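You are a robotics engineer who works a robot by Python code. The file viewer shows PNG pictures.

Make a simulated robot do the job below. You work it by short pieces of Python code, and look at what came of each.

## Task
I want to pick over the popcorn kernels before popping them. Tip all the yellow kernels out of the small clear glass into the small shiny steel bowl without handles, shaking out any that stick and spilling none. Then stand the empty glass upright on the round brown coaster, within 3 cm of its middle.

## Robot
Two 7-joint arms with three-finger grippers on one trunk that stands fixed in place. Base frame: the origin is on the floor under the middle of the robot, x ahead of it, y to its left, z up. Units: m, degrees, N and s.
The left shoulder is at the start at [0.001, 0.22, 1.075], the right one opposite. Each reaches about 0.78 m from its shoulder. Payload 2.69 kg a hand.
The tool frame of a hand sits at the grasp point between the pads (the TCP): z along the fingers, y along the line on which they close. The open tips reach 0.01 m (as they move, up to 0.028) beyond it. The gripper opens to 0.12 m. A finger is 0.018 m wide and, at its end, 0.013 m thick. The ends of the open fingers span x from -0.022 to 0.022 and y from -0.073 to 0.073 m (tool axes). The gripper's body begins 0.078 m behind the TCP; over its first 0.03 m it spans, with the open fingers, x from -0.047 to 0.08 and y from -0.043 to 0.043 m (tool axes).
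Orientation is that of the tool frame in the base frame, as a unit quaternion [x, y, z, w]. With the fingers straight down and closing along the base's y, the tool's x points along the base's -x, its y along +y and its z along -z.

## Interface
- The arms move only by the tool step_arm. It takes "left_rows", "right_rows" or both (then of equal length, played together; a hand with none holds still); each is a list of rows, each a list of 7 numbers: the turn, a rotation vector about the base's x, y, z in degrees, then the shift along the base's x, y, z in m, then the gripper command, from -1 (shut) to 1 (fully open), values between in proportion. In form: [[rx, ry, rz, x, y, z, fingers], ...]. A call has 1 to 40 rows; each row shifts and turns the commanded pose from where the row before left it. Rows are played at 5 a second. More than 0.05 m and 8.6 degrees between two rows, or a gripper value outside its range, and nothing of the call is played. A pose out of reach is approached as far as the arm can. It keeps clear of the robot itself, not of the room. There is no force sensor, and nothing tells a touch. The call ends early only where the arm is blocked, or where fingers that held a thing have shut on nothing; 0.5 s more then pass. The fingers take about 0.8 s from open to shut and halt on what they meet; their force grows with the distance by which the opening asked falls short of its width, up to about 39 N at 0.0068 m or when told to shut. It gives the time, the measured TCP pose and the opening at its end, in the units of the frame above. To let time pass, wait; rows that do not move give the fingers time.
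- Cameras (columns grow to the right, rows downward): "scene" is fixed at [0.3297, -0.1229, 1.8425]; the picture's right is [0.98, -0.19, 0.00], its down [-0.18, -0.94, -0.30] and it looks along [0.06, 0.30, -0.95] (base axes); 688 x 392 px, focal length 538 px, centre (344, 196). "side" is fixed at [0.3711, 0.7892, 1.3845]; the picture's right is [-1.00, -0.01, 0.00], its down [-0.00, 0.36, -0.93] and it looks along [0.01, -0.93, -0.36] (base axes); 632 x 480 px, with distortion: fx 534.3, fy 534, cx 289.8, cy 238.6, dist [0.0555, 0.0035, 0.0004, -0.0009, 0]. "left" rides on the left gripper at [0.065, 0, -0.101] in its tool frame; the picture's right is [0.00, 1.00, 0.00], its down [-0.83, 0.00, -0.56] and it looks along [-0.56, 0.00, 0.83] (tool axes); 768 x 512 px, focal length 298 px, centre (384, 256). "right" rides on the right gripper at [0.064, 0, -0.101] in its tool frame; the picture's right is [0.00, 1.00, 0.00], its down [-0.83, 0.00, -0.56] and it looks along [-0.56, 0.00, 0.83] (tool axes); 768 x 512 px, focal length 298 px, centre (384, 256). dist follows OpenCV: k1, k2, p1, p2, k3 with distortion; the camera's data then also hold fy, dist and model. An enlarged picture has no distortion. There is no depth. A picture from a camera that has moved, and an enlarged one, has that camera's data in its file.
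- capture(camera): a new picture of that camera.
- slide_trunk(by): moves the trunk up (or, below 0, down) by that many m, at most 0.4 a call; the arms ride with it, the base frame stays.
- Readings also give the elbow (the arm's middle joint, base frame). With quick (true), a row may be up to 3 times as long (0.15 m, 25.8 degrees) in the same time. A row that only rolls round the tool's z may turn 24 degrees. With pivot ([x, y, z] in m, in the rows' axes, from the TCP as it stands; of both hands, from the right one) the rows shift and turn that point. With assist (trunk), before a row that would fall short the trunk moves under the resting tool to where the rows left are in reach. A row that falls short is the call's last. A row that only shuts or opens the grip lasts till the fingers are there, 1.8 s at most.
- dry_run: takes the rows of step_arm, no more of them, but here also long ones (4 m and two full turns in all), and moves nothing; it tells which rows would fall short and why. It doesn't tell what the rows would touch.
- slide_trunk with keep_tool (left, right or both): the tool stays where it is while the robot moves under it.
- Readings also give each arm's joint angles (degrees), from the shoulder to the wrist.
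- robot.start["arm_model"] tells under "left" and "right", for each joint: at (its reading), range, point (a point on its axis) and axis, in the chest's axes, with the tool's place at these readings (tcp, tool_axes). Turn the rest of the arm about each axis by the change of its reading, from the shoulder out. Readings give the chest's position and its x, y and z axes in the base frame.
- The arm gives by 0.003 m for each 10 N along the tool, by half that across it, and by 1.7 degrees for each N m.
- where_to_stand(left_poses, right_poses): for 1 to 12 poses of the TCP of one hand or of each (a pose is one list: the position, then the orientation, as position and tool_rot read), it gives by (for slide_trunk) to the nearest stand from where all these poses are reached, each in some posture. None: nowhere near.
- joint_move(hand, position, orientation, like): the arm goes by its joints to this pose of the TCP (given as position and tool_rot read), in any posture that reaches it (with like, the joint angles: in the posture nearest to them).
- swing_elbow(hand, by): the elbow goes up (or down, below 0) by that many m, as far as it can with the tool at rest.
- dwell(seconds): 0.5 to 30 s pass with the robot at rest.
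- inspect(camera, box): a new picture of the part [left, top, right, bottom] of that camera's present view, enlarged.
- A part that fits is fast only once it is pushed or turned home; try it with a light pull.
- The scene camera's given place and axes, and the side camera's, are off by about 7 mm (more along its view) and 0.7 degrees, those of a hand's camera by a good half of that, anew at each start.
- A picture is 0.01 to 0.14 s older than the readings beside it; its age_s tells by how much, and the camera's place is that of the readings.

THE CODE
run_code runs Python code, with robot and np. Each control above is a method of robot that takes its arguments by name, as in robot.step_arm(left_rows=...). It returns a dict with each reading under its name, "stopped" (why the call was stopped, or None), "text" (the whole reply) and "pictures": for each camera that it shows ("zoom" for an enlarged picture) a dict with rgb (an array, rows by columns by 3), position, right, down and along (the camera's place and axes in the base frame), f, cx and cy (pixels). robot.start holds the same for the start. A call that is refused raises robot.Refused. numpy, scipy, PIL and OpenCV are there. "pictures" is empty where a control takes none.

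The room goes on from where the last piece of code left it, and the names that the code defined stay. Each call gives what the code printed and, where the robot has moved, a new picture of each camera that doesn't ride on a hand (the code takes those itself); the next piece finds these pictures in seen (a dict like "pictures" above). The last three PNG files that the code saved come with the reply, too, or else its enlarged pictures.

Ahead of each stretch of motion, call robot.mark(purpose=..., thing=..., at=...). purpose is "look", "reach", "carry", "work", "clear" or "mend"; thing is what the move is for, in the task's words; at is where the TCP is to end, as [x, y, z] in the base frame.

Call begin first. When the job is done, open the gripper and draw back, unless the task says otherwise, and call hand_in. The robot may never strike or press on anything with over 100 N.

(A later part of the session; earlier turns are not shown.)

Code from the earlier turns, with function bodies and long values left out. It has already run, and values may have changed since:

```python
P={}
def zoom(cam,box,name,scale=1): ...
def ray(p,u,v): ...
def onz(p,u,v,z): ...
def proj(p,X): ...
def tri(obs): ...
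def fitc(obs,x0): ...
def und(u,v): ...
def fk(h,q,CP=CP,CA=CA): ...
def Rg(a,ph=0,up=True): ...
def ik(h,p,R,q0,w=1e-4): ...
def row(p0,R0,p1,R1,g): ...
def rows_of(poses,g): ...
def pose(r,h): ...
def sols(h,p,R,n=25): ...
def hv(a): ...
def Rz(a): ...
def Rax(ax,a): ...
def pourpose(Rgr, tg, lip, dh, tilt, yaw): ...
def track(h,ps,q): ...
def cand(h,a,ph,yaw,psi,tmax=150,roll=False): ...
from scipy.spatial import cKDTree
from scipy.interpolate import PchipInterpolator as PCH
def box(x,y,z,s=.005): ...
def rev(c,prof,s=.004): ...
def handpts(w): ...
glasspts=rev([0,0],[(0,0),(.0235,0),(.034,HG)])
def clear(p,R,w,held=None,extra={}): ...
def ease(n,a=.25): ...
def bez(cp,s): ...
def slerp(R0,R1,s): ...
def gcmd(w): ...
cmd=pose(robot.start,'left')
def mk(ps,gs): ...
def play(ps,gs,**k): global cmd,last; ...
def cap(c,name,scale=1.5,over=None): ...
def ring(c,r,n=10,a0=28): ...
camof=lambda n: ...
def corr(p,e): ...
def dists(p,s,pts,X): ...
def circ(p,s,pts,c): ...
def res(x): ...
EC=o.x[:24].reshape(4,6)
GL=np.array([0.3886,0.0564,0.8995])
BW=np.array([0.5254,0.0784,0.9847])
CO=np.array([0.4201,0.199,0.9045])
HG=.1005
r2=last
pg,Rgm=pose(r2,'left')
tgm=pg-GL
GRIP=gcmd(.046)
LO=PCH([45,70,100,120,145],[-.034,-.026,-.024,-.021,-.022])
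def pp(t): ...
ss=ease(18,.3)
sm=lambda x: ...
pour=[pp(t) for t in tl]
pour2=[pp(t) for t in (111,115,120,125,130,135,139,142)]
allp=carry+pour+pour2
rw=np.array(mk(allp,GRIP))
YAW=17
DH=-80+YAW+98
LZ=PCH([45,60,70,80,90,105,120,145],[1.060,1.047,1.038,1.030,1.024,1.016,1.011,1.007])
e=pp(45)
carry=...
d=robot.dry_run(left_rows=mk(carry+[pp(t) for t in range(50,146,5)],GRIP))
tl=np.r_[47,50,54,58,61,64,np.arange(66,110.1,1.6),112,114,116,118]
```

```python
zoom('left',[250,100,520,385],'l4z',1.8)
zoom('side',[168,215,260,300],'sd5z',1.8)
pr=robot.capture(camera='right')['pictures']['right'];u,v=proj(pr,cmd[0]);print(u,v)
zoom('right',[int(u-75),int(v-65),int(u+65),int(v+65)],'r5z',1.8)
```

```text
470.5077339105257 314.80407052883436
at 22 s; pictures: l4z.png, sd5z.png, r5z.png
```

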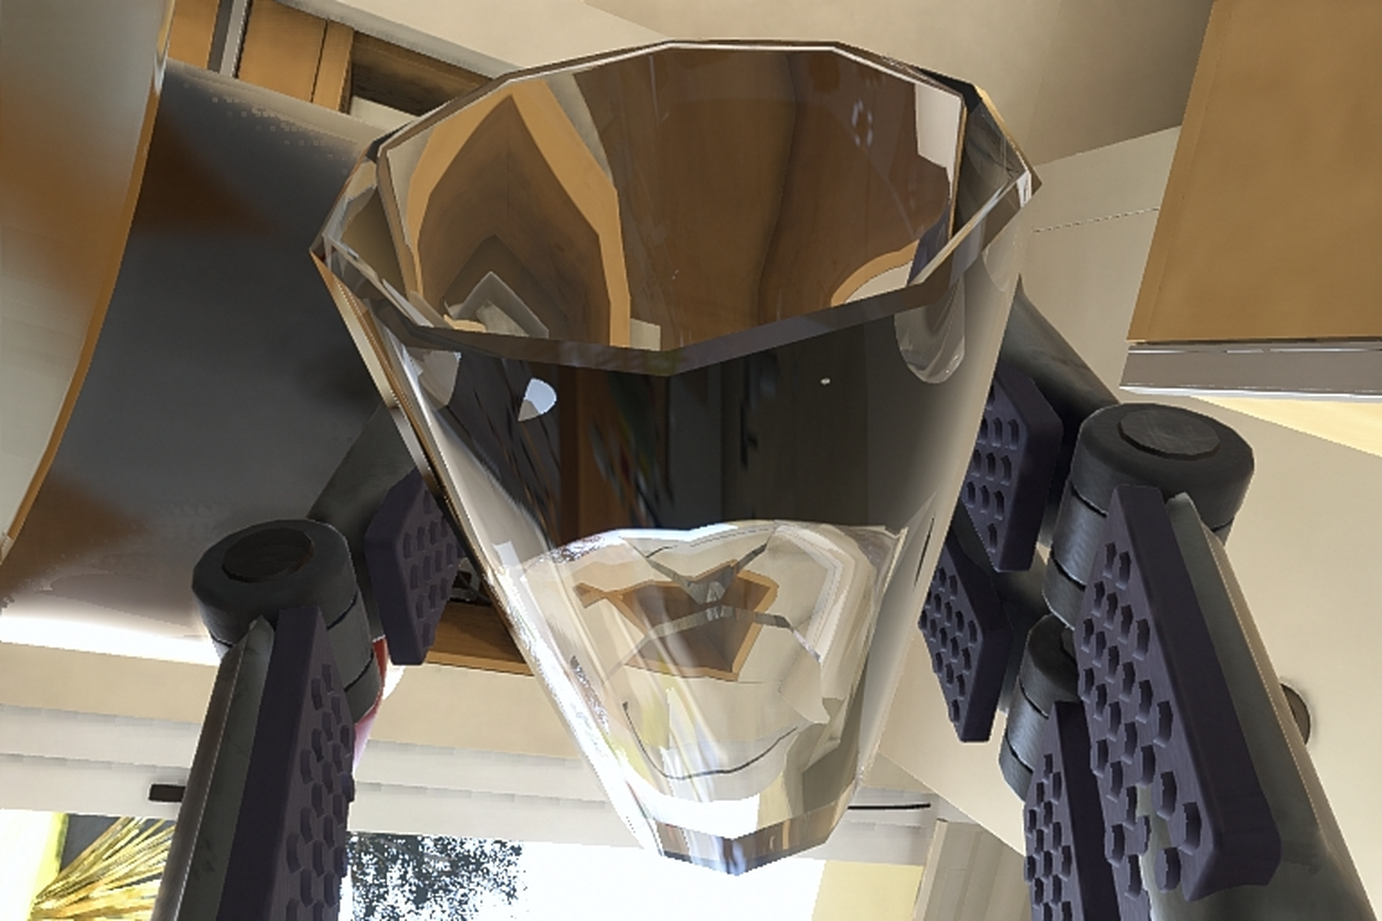

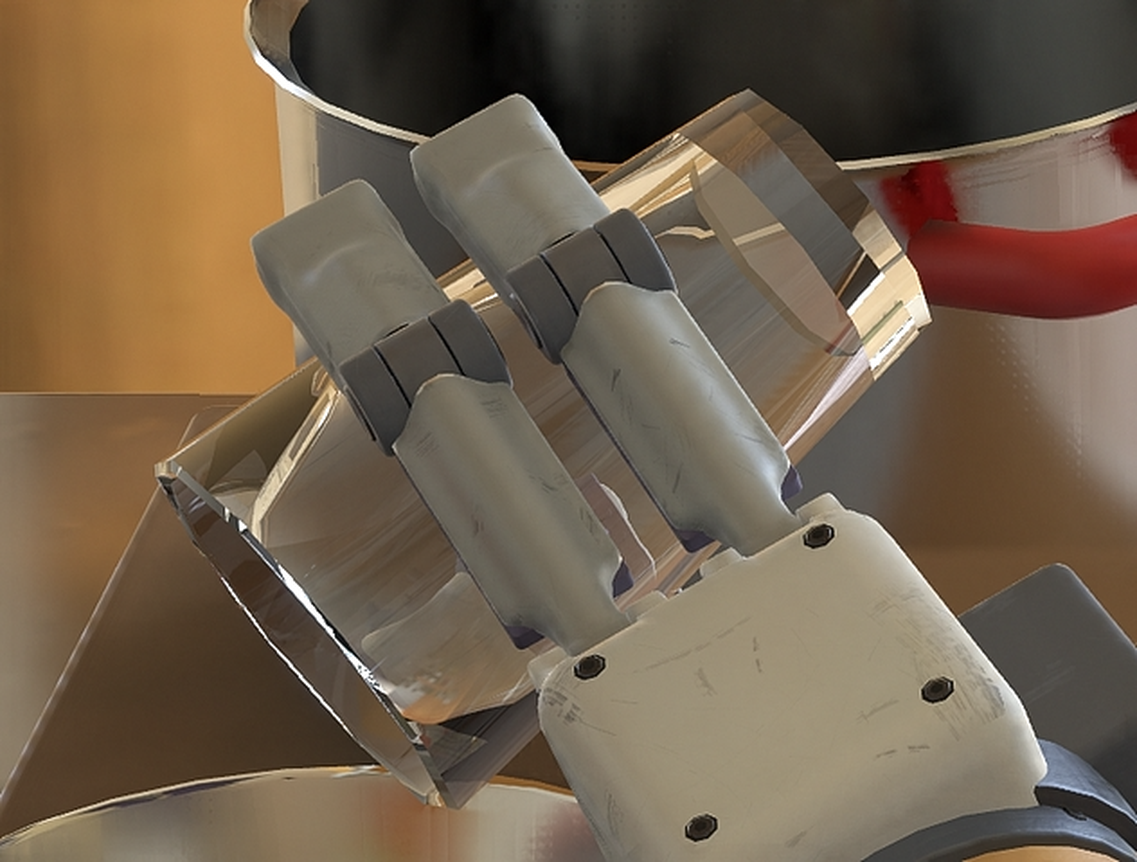

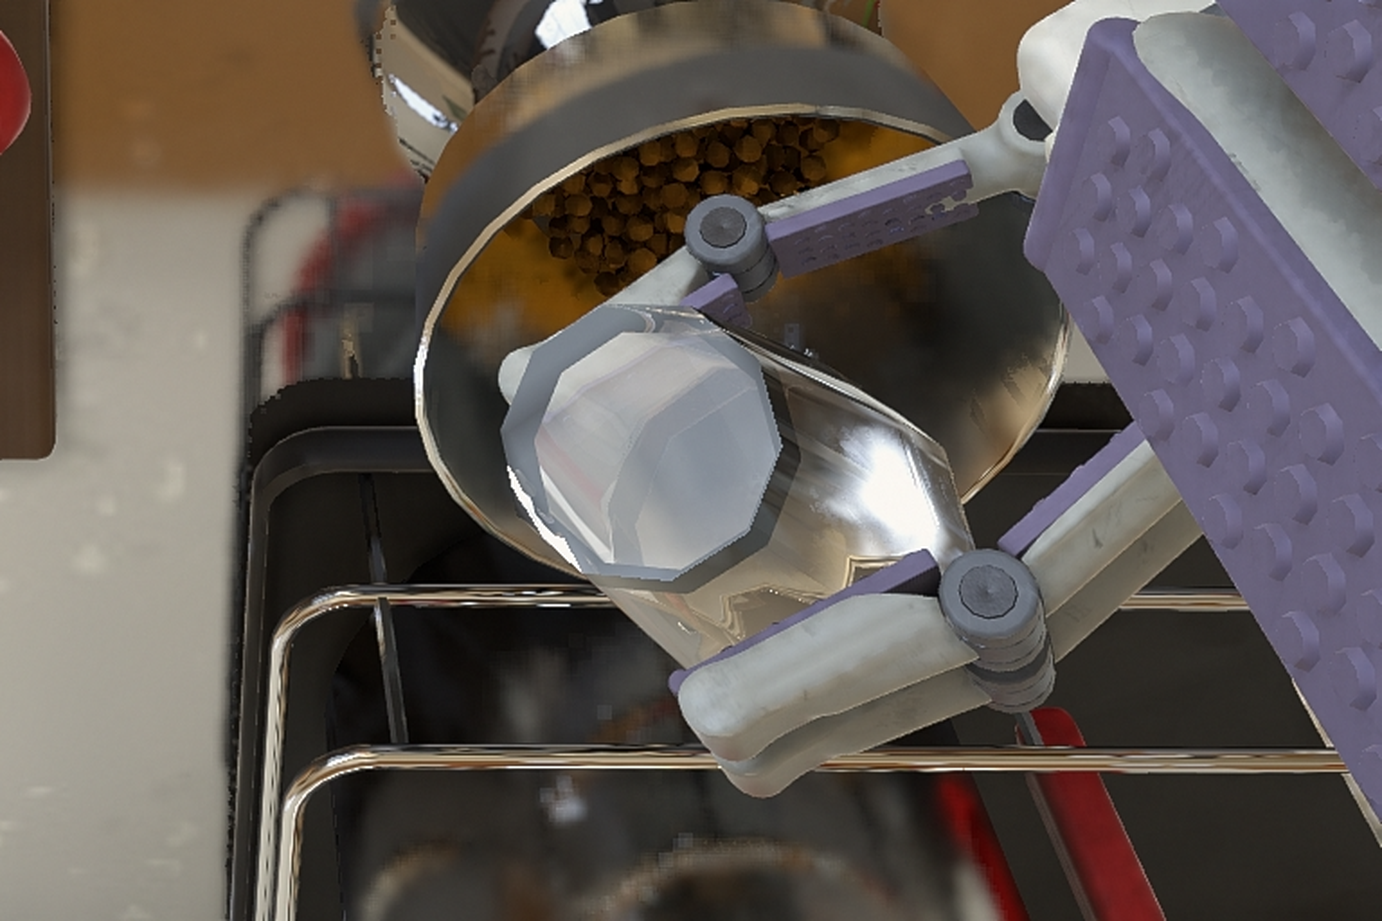

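```python
def toco(yaw,n=30):
    Re=Rz(yaw)@Rgm;pe=CO+Rz(yaw)@tgm-[0,0,.0008];ab=pe+[0,0,.008]
    ps=[(bez([cmd[0],cmd[0]+[-.03,-.005,.02],ab+[0,-.03,.13],ab+[0,0,.07],ab],s),slerp(cmd[1],Re,min(1,s/.78))) for s in ease(n,.2)]
    ps+=[(pe+[0,0,z],Re) for z in (.005,.0025,.001,0)]
    return ps
for yaw in (0,8):
    ps=toco(yaw,26);pe,Re=ps[-1]
    back=[(pe-.06*Re[:,2],Re),(pe-.1*Re[:,2]+[0,0,.06],Re)]
    rw=np.array(mk(ps,GRIP));print(yaw,np.linalg.norm(rw[:,:3],axis=1).max(),np.linalg.norm(rw[:,3:6],axis=1).round(3))
    print(robot.dry_run(left_rows=mk(ps+back,GRIP))['text'])
    for (q,er),(p,R) in zip(track('left',[cmd]+ps[1::2]+back,np.array(last['left_joint angles'])),ps[1::2]+back): print(p.round(3),q.round(0),clear(p,R,.06,(Rgm,tgm))[:2])
```

```text
0 7.316993753287835 [0.001 0.002 0.003 0.005 0.007 0.01  0.011 0.011 0.012 0.012 0.013 0.012 0.012 0.012 0.012 0.012 0.011 0.011 0.012 0.012 0.012 0.011 0.009 0.006
 0.004 0.001 0.003 0.003 0.001 0.001]
every row is in reach
[0.485 0.053 1.061] [106.  51.  66. 106.  77. -30. 123.] [(0.011, 'body', 'bowl'), (0.012, 'f1', 'bowl')]
[0.478 0.055 1.065] [108.  51.  65. 105.  71. -32. 121.] [(0.016, 'f1', 'bowl'), (0.018, 'body', 'bowl')]
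[0.467 0.066 1.071] [111.  53.  62. 104.  61. -35. 119.] [(0.025, 'f1', 'bowl'), (0.032, 'body', 'bowl')]
[0.456 0.085 1.075] [115.  55.  59. 103.  50. -39. 116.] [(0.034, 'f1', 'bowl'), (0.052, 'body', 'bowl')]
[0.446 0.107 1.075] [118.  58.  56. 101.  40. -44. 113.] [(0.04, 'f1', 'bowl'), (0.058, 'glass', 'bowl')]
[0.438 0.13  1.071] [121.  60.  54.  98.  30. -49. 107.] [(0.045, 'f1', 'bowl'), (0.053, 'glass', 'bowl')]
[0.431 0.152 1.063] [122.  62.  54.  96.  22. -53. 100.] [(0.047, 'f1', 'bowl'), (0.048, 'glass', 'bowl')]
[0.426 0.171 1.05 ] [123.  64.  54.  94.  15. -55.  91.] [(0.045, 'f1', 'bowl'), (0.049, 'glass', 'bowl')]
[0.423 0.185 1.032] [122.  66.  54.  94.   8. -56.  81.] [(0.045, 'f1', 'bowl'), (0.05, 'body', 'white')]
[0.421 0.194 1.011] [120.  67.  54.  93.   6. -56.  74.] [(0.038, 'body', 'white'), (0.043, 'f1', 'bowl')]
[0.421 0.199 0.988] [117.  67.  54.  92.   7. -57.  70.] [(0.025, 'body', 'white'), (0.027, 'glass', 'coaster')]
[0.421 0.2   0.973] [114.  67.  54.  91.   8. -57.  68.] [(0.012, 'glass', 'coaster'), (0.017, 'glass', 'counter')]
[0.421 0.2   0.968] [114.  66.  54.  91.   8. -57.  67.] [(0.007, 'glass', 'coaster'), (0.012, 'glass', 'counter')]
[0.421 0.2   0.962] [113.  66.  54.  91.   8. -57.  66.] [(0.001, 'glass', 'coaster'), (0.006, 'glass', 'counter')]
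[0.421 0.2   0.96 ] [112.  66.  54.  91.   9. -57.  65.] [(0.001, 'glass', 'coaster'), (0.004, 'glass', 'counter')]
[0.411 0.258 0.97 ] [115.  71.  53.  85.   5. -67.  68.] [(0.009, 'glass', 'coaster'), (0.014, 'glass', 'counter')]
[0.404 0.297 1.037] [125.  75.  54.  80.   0. -76.  80.] [(0.047, 'glass', 'white'), (0.062, 'f1', 'white')]
8 7.283557281034829 [0.001 0.002 0.003 0.005 0.007 0.01  0.011 0.012 0.012 0.012 0.013 0.012 0.012 0.012 0.012 0.012 0.011 0.011 0.012 0.012 0.012 0.011 0.009 0.006
 0.004 0.001 0.003 0.003 0.001 0.001]
every row is in reach
[0.485 0.053 1.061] [106.  51.  66. 106.  77. -30. 123.] [(0.011, 'body', 'bowl'), (0.012, 'f1', 'bowl')]
[0.478 0.055 1.065] [108.  51.  65. 106.  72. -31. 121.] [(0.017, 'f1', 'bowl'), (0.019, 'body', 'bowl')]
[0.467 0.066 1.071] [112.  54.  62. 106.  62. -32. 118.] [(0.027, 'f1', 'bowl'), (0.035, 'body', 'bowl')]
[0.456 0.085 1.075] [117.  57.  58. 106.  51. -35. 115.] [(0.035, 'f1', 'bowl'), (0.056, 'body', 'bowl')]
[0.446 0.107 1.075] [121.  60.  55. 105.  41. -38. 112.] [(0.041, 'f1', 'bowl'), (0.058, 'glass', 'bowl')]
[0.438 0.13  1.071] [124.  63.  53. 104.  31. -41. 107.] [(0.046, 'f1', 'bowl'), (0.051, 'glass', 'bowl')]
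[0.431 0.152 1.063] [126.  66.  51. 103.  22. -43. 101.] [(0.046, 'f1', 'bowl'), (0.047, 'glass', 'bowl')]
[0.426 0.171 1.05 ] [127.  68.  51. 102.  14. -44.  93.] [(0.046, 'f1', 'bowl'), (0.048, 'glass', 'bowl')]
[0.423 0.185 1.032] [127.  71.  51. 102.   7. -44.  83.] [(0.048, 'f1', 'bowl'), (0.052, 'glass', 'bowl')]
[0.421 0.194 1.011] [125.  72.  51. 102.   5. -44.  75.] [(0.048, 'f1', 'bowl'), (0.05, 'body', 'white')]
[0.421 0.199 0.988] [121.  72.  51. 101.   7. -45.  71.] [(0.027, 'glass', 'coaster'), (0.032, 'glass', 'counter')]
[0.421 0.2   0.973] [118.  72.  51. 100.   9. -45.  68.] [(0.012, 'glass', 'coaster'), (0.017, 'glass', 'counter')]
[0.421 0.2   0.968] [117.  72.  51. 100.   9. -45.  66.] [(0.007, 'glass', 'coaster'), (0.012, 'glass', 'counter')]
[0.421 0.2   0.962] [116.  71.  51. 100.  10. -45.  65.] [(0.001, 'glass', 'coaster'), (0.006, 'glass', 'counter')]
[0.421 0.2   0.96 ] [116.  71.  52. 100.  10. -45.  65.] [(0.001, 'glass', 'coaster'), (0.004, 'glass', 'counter')]
[0.402 0.256 0.97 ] [120.  79.  50.  96.   3. -55.  70.] [(0.009, 'glass', 'coaster'), (0.014, 'glass', 'counter')]
[0.39  0.294 1.037] [130.  84.  54.  94.  -7. -64.  86.] [(0.06, 'glass', 'white'), (0.068, 'f1', 'white')]
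at 22 s; pictures: scene, side
```

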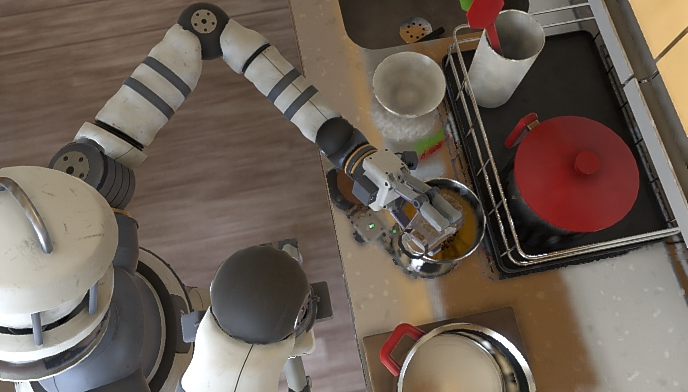

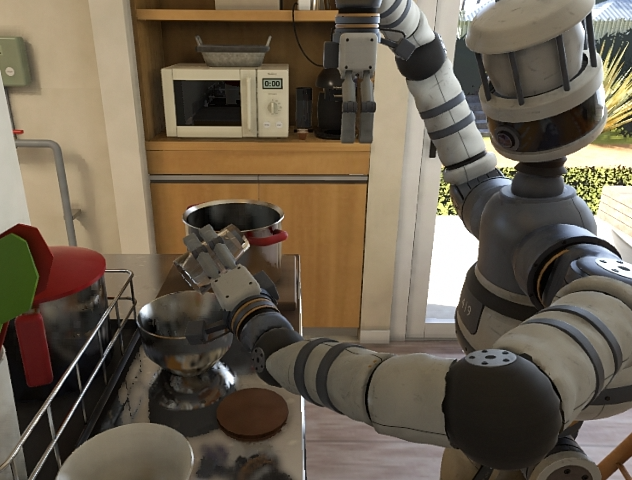

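```python
ps=toco(12,26);pe,Re=ps[-1]
ps=ps[:24]+[(pe+[0,0,z],Re) for z in (.0085,.005,.0025,.001,0)]
d=robot.dry_run(left_rows=mk(ps+[(pe-.06*Re[:,2],Re),(pe-.1*Re[:,2]+[0,0,.06],Re)],GRIP));print(d['text']);assert 'every row' in d['text']
robot.mark(purpose='carry',thing='empty glass onto the round brown coaster',at=pe.round(4).tolist())
play(ps,GRIP)
cap('left','l6',1.8)
zoom('scene',[320,130,510,290],'sc6',2)
zoom('side',[120,280,330,460],'sd6',2)
```

```text
every row is in reach
clock: 27.6
left_position: [0.4214, 0.2004, 0.9618]
left_tool_rot: [0.617, -0.453, 0.548, 0.337]
left_grip_width: 0.0597
left_joint angles: [119.5, 73.3, 48.0, 103.7, 11.7, -40.0, 63.8]
left_elbow: [0.1063, 0.4951, 1.0957]
right_position: [0.2739, -0.0585, 1.2356]
right_tool_rot: [0.0, 1.0, -0.001, 0.001]
right_grip_width: 0.1197
right_joint angles: [161.5, 12.0, 72.3, 68.0, -30.5, -111.9, 58.0]
right_elbow: [0.1376, -0.253, 1.3331]
left joints allow a turn about the tool's z of: [260.0, -150.0]
trunk travel left (down, up): [-0.438, 0.0]
chest position: [-0.0188, 0.0021, 1.0779]
chest axes: [[0.9923, 0.0, -0.1238], [0.0, 1.0, 0.0], [0.1238, 0.0, 0.9923]]
err [0.0007 0.0002 0.0021] [-0.08  0.09  0.04]
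at 28 s; pictures: scene, side, l6.png, sc6.png, sd6.png
```

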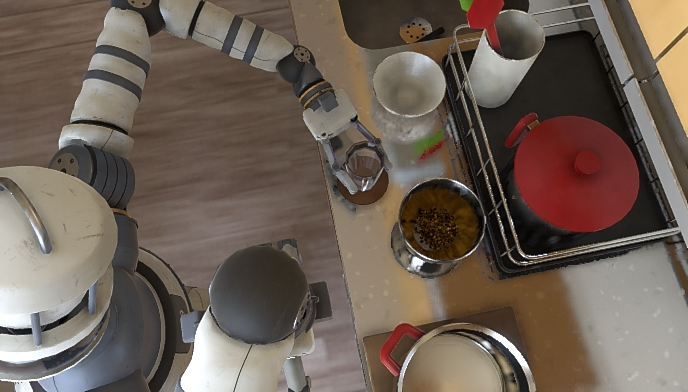

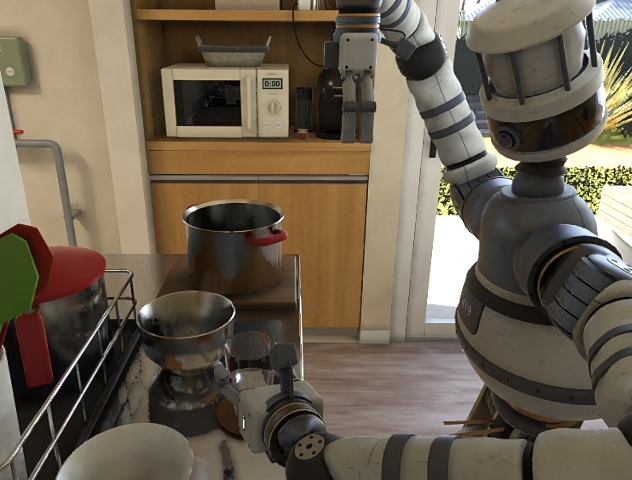

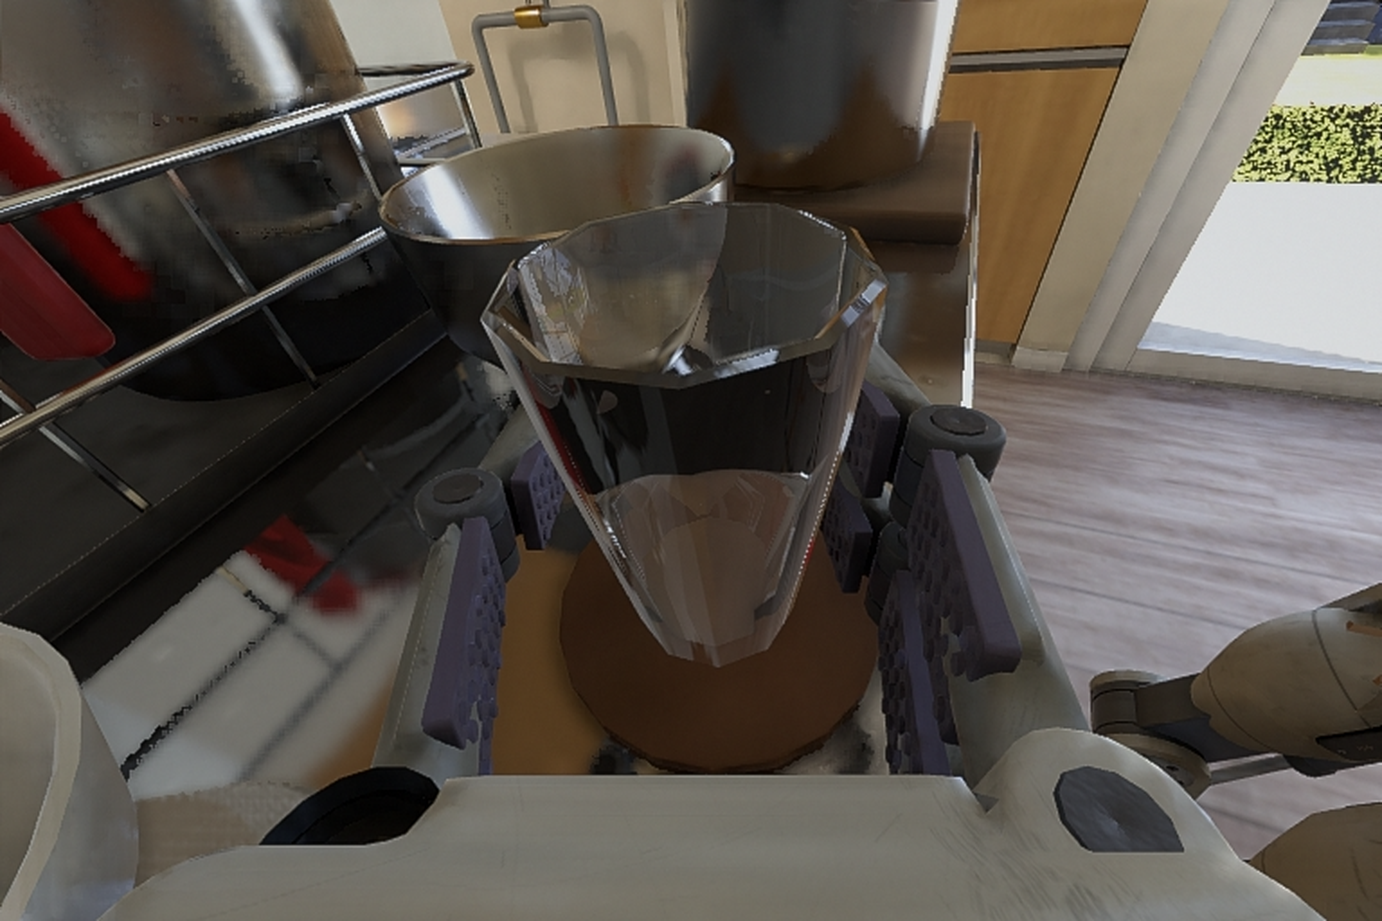

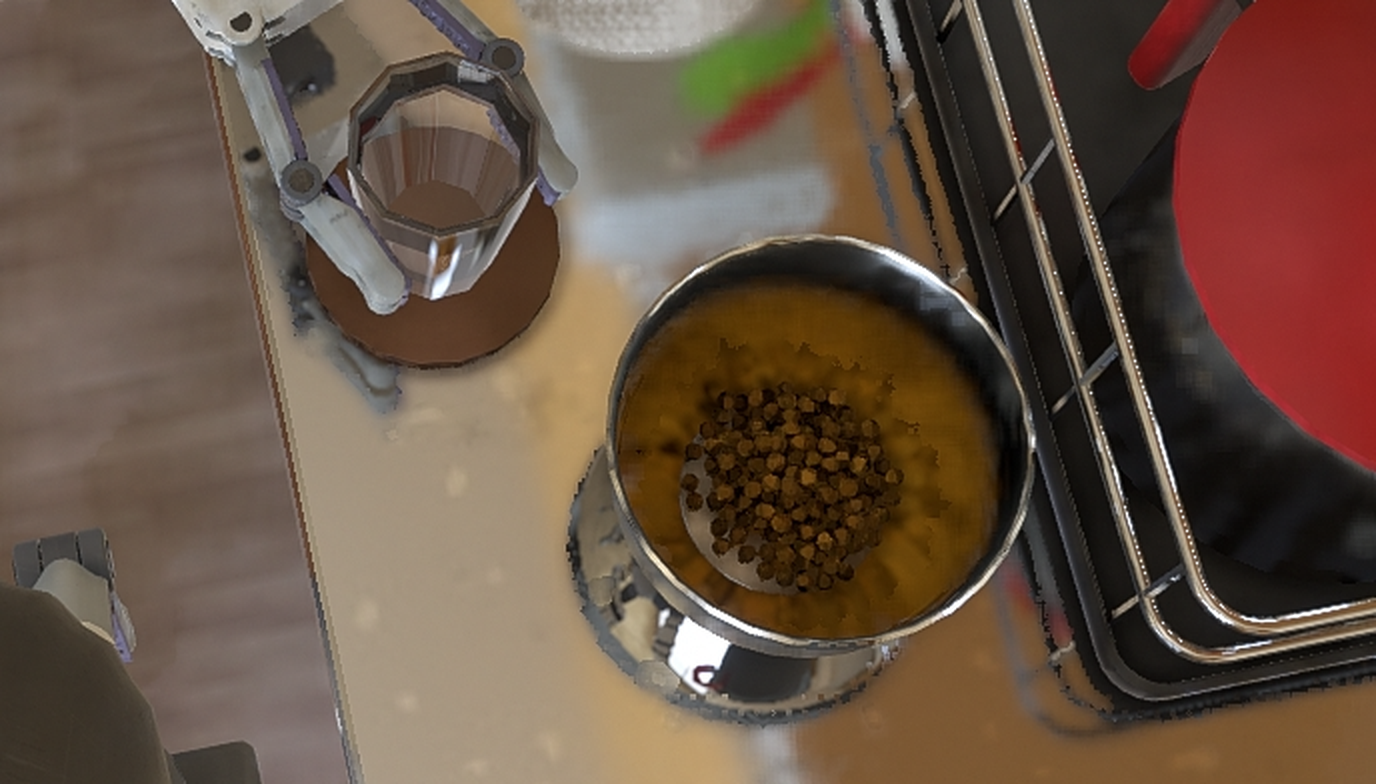

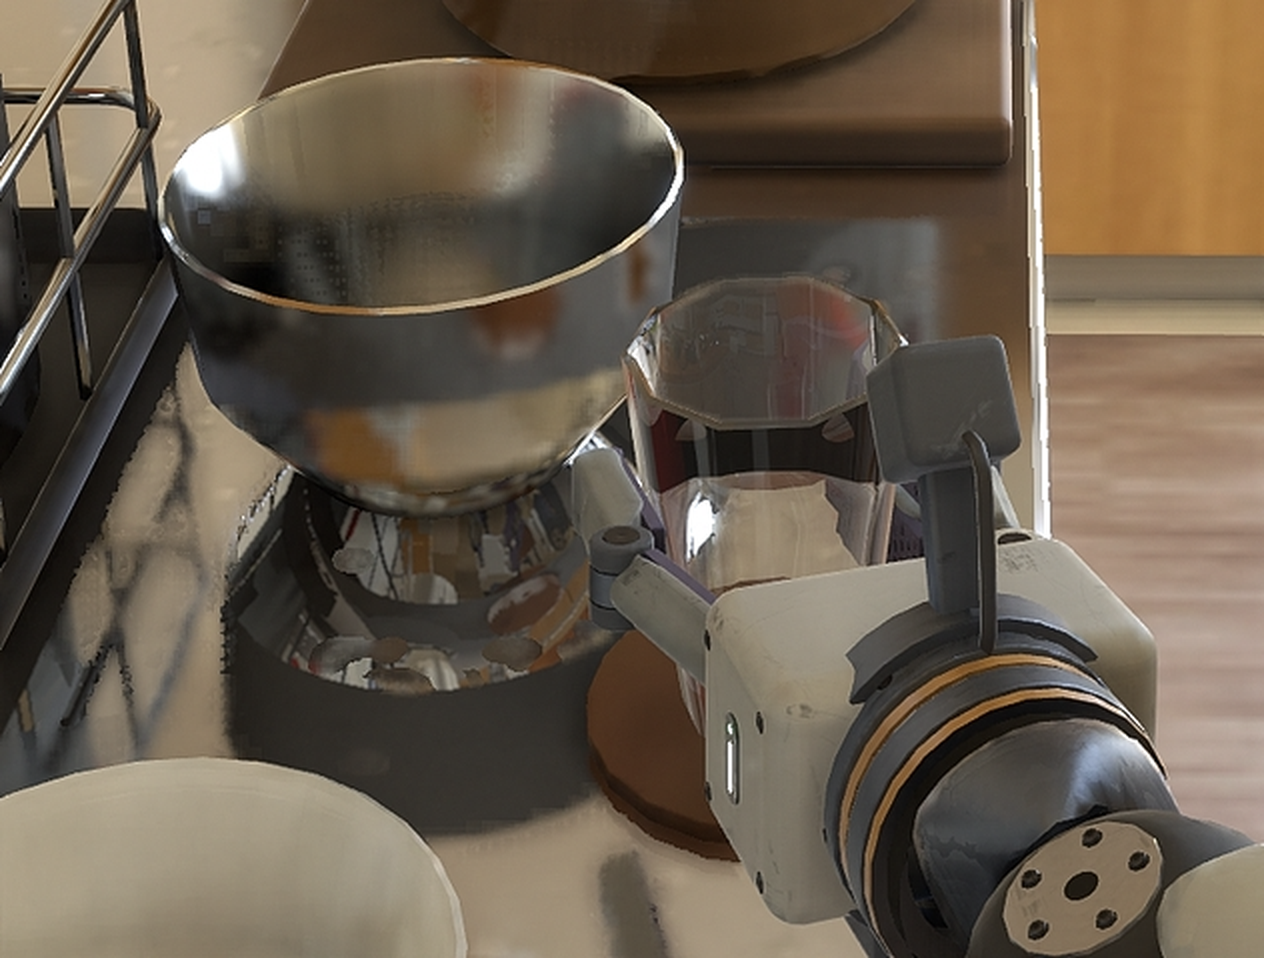

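```python
end=pe-.115*Re[:,2]+[-.01,0,.06]
ps=[(pe,Re)]*5+[(bez([pe,pe-.075*Re[:,2],pe-.1*Re[:,2]+[0,0,.015],end],s),Re) for s in ease(11,.35)]
gs=[gcmd(w) for w in (.058,.066,.08,.1,.1)]+[gcmd(.1)]*6+[1]*5
gl={'gl':cKDTree(glasspts+CO)}
print([clear(p,R,(g+1)*.06,extra=gl)[0] for (p,R),g in list(zip(ps,gs))[4:]])
d=robot.dry_run(left_rows=mk(ps,gs));print(d['text']);assert 'every row' in d['text']
robot.mark(purpose='clear',thing='empty glass',at=end.round(4).tolist())
play(ps,gs)
cap('left','l7',1.8)
zoom('scene',[300,110,560,320],'sc7',2)
zoom('right',[330,150,620,400],'r7',1.8)
```

```text
[(0.016, 'f1', 'gl'), (0.016, 'f1', 'gl'), (0.018, 'f1', 'white'), (0.018, 'f1', 'white'), (0.018, 'f1', 'white'), (0.02, 'f1', 'white'), (0.026, 'f1', 'white'), (0.032, 'f1', 'white'), (0.044, 'f1', 'white'), (0.054, 'f1', 'white'), (0.062, 'f1', 'white'), (0.064, 'f1', 'white')]
every row is in reach
clock: 32.2
left_position: [0.3682, 0.3042, 1.0389]
left_tool_rot: [0.617, -0.455, 0.548, 0.336]
left_grip_width: 0.12
left_joint angles: [138.5, 93.6, 51.2, 100.4, -14.8, -61.3, 93.9]
left_elbow: [0.0152, 0.5115, 1.0617]
right_position: [0.2743, -0.0586, 1.2355]
right_tool_rot: [0.001, 1.0, -0.001, 0.001]
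right_grip_width: 0.1197
right_joint angles: [161.5, 12.0, 72.3, 68.0, -30.5, -111.9, 58.0]
right_elbow: [0.1376, -0.253, 1.3331]
left joints allow a turn about the tool's z of: [270.0, -80.0]
trunk travel left (down, up): [-0.438, 0.0]
chest position: [-0.0183, 0.0021, 1.0777]
chest axes: [[0.9921, 0.0, -0.1252], [0.0, 1.0, 0.0], [0.1252, 0.0, 0.9921]]
err [ 0.0002 -0.001  -0.0007] [ 0.12 -0.04 -0.03]
at 32 s; pictures: scene, side, l7.png, sc7.png, r7.png
```

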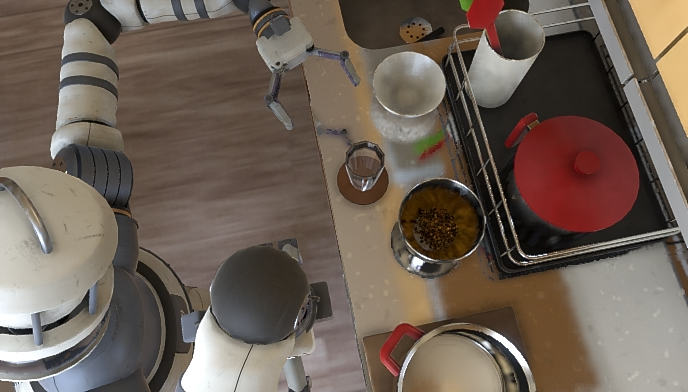

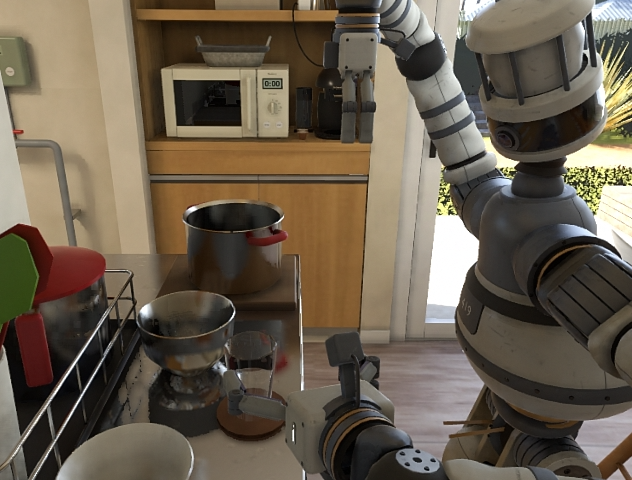

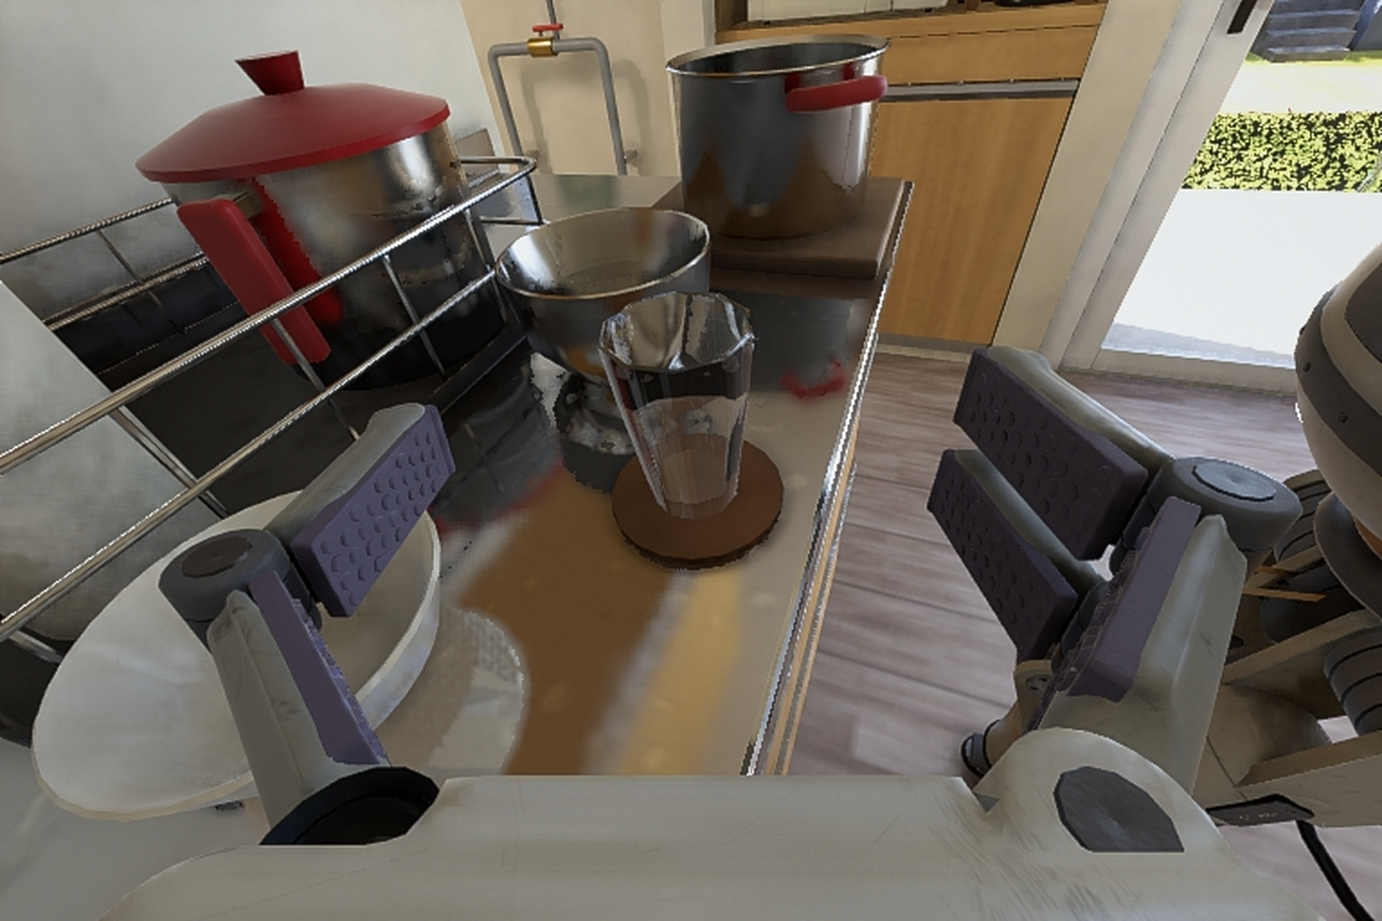

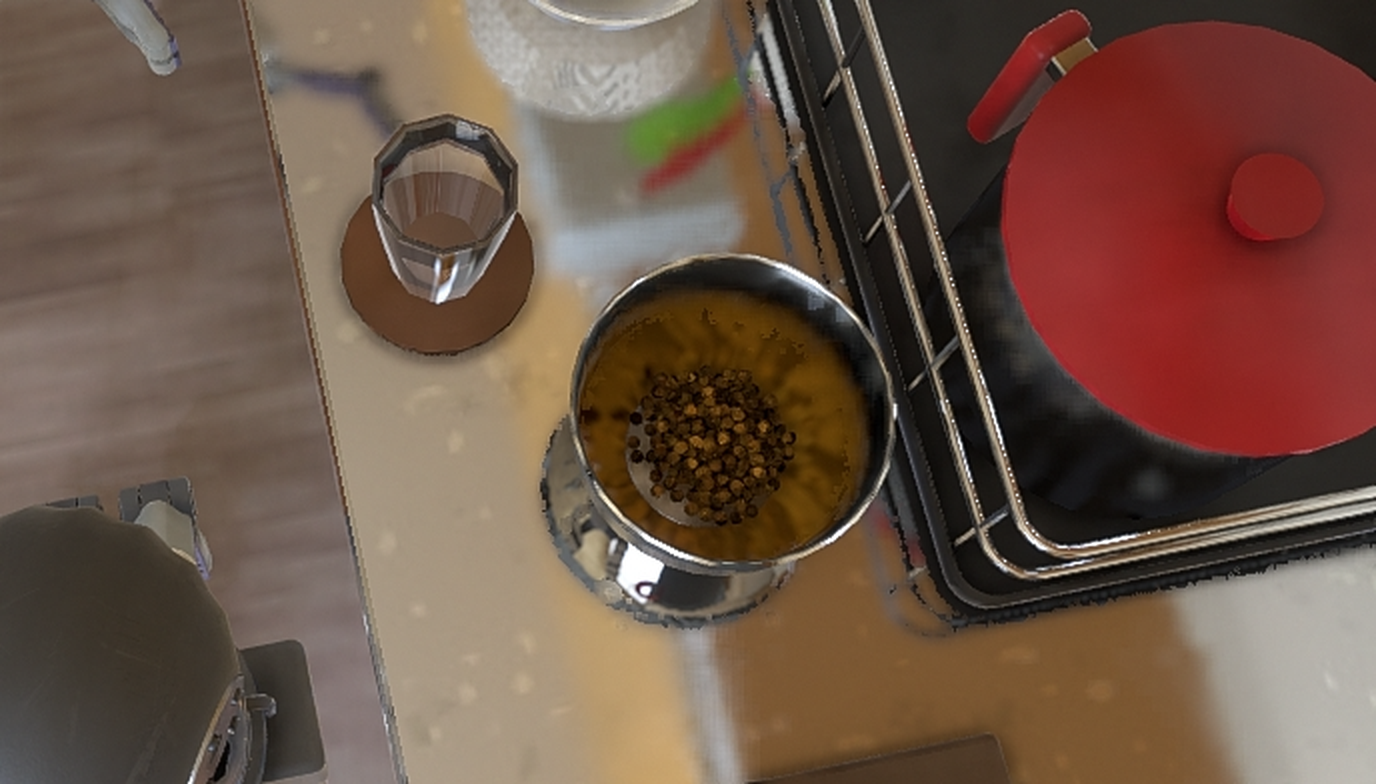

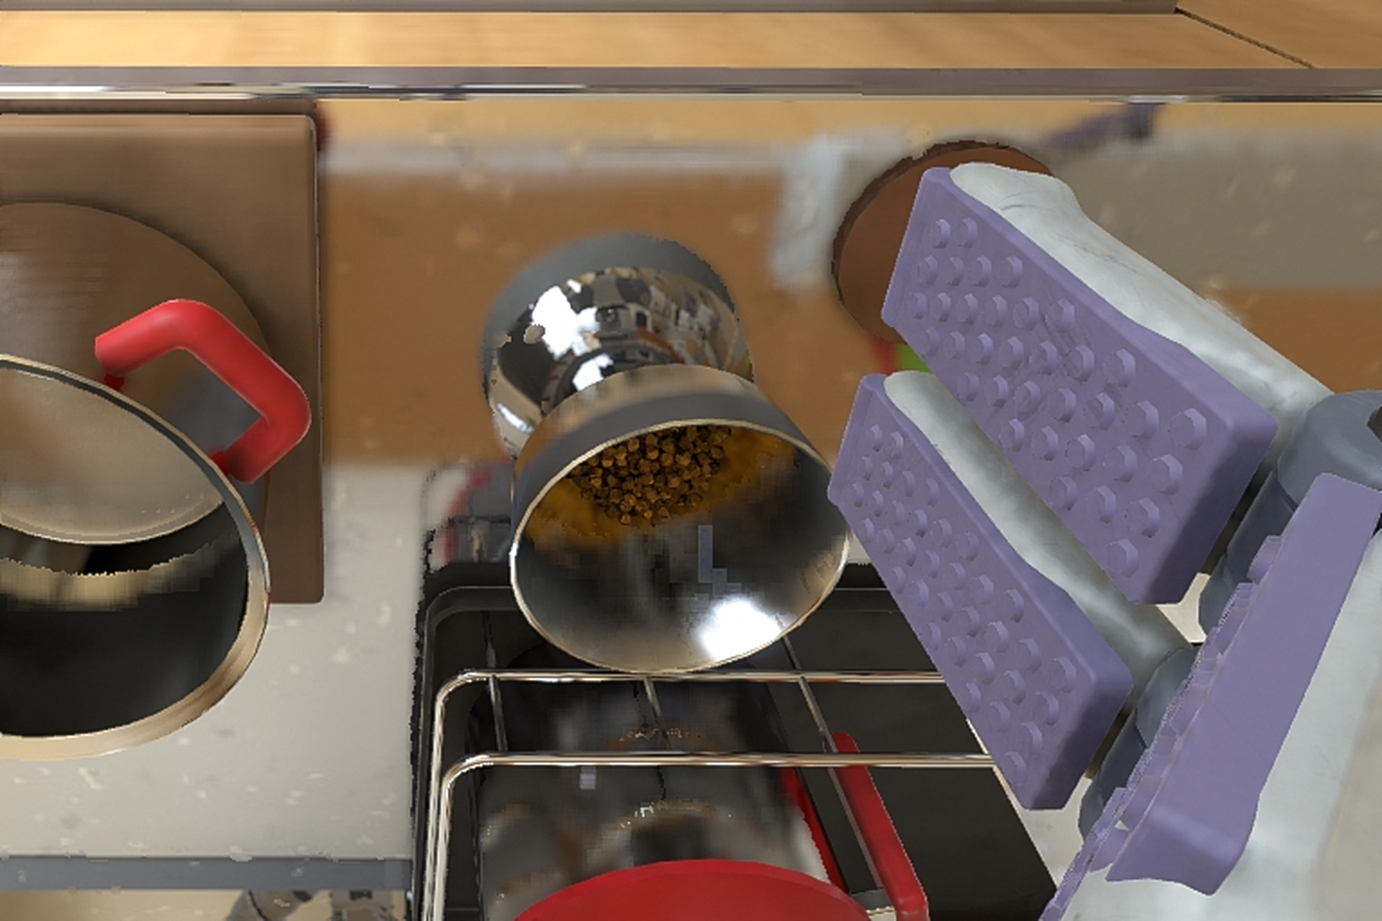

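```python
c=corr(P['sc7'],EC[0])
g=np.mean([onz(c,u/2,v/2,CO[2]+HG) for u,v in [(444,114),(447,256),(373,160),(518,209),(373,205),(518,164)]],0)
k=np.mean([onz(c,u/2,v/2,CO[2]) for u,v in [(342,261),(535,261)]],0)
print(g.round(4),k.round(4),np.linalg.norm((g-k)[:2]).round(4))
zoom('scene',[330,135,400,210],'sc8',1.5)
cap('right','r8',1.8)
```

```text
[0.4209 0.1994 1.005 ] [0.4203 0.1984 0.9045] 0.0011
at 32 s; pictures: sc8.png, r8.png
```

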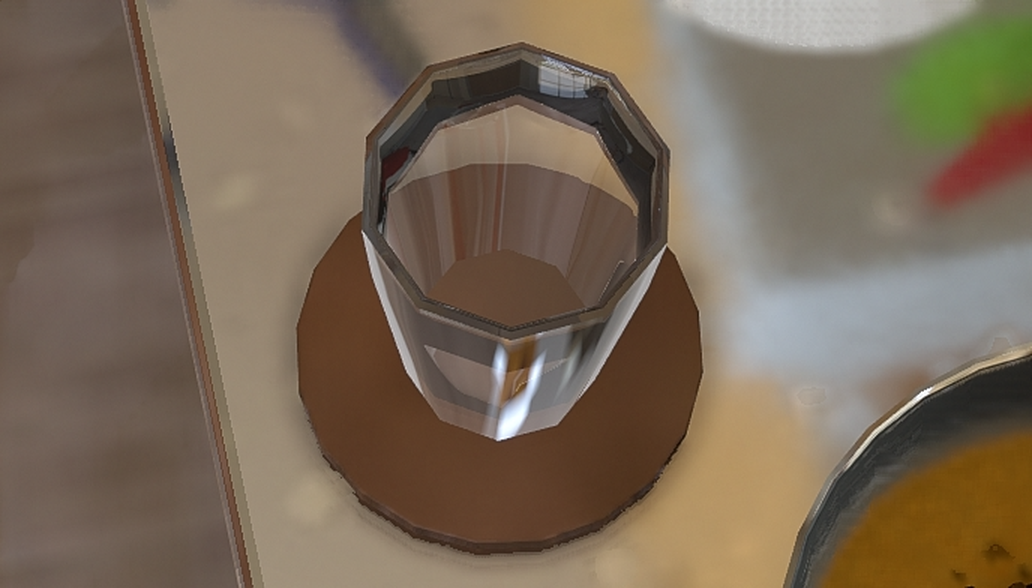

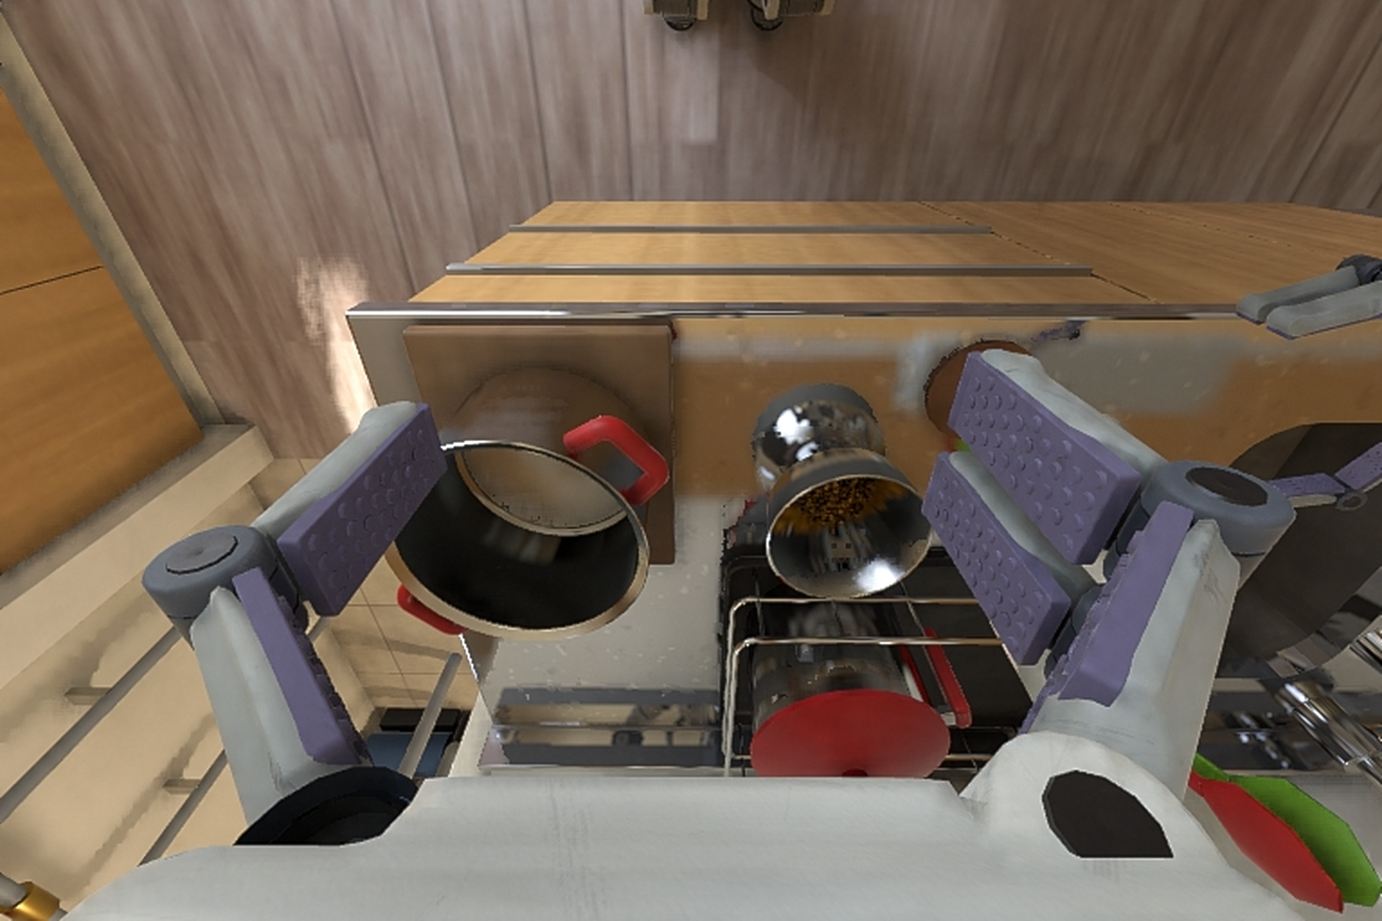

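```python
zoom('left',[310,150,460,320],'l8',1.8)
```

```text
at 32 s; pictures: l8.png
```

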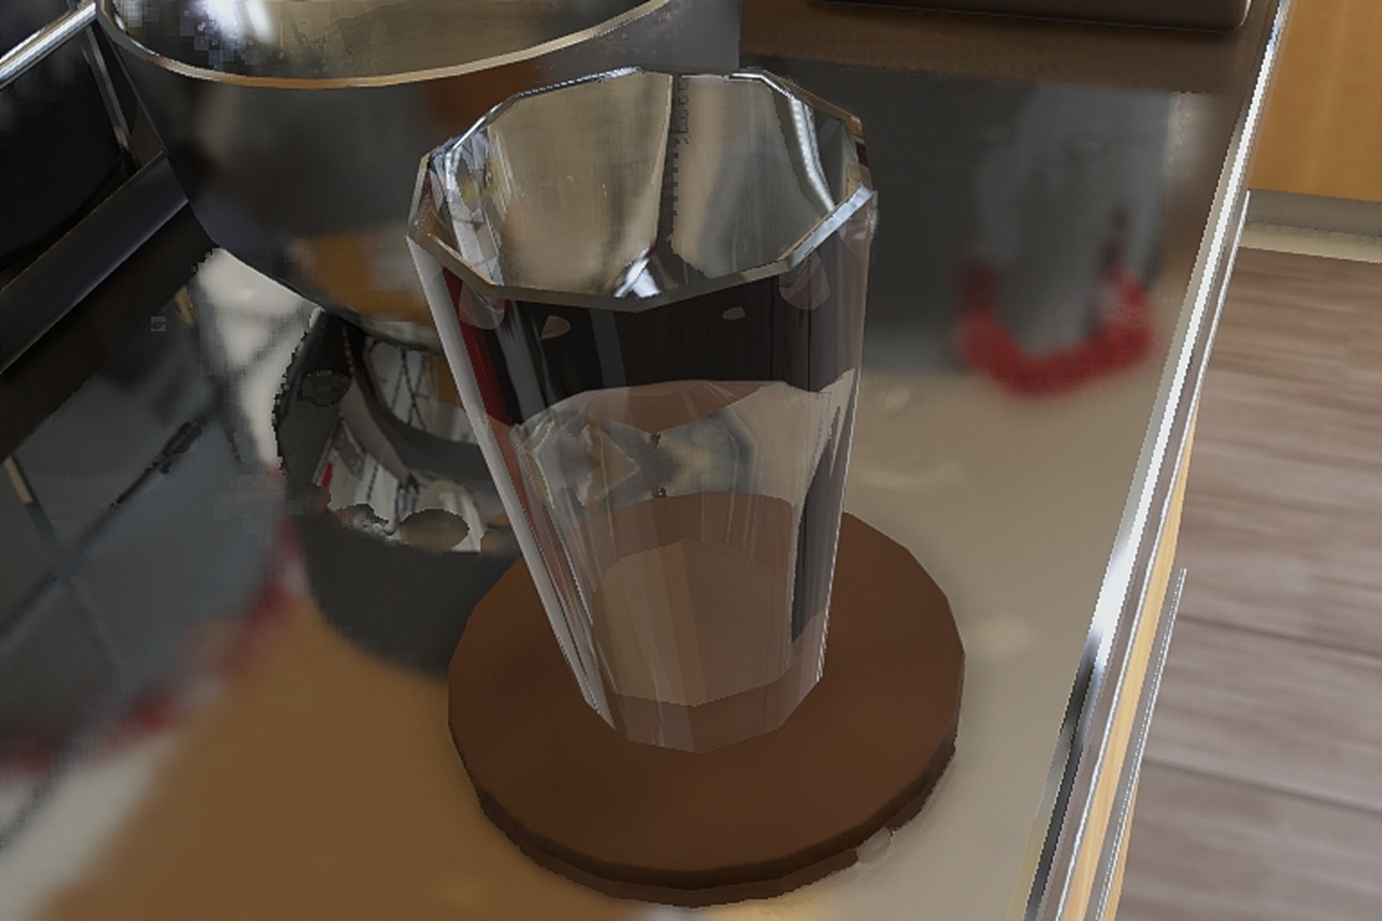

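Request:
hand_in()

```text
Handed in.
```

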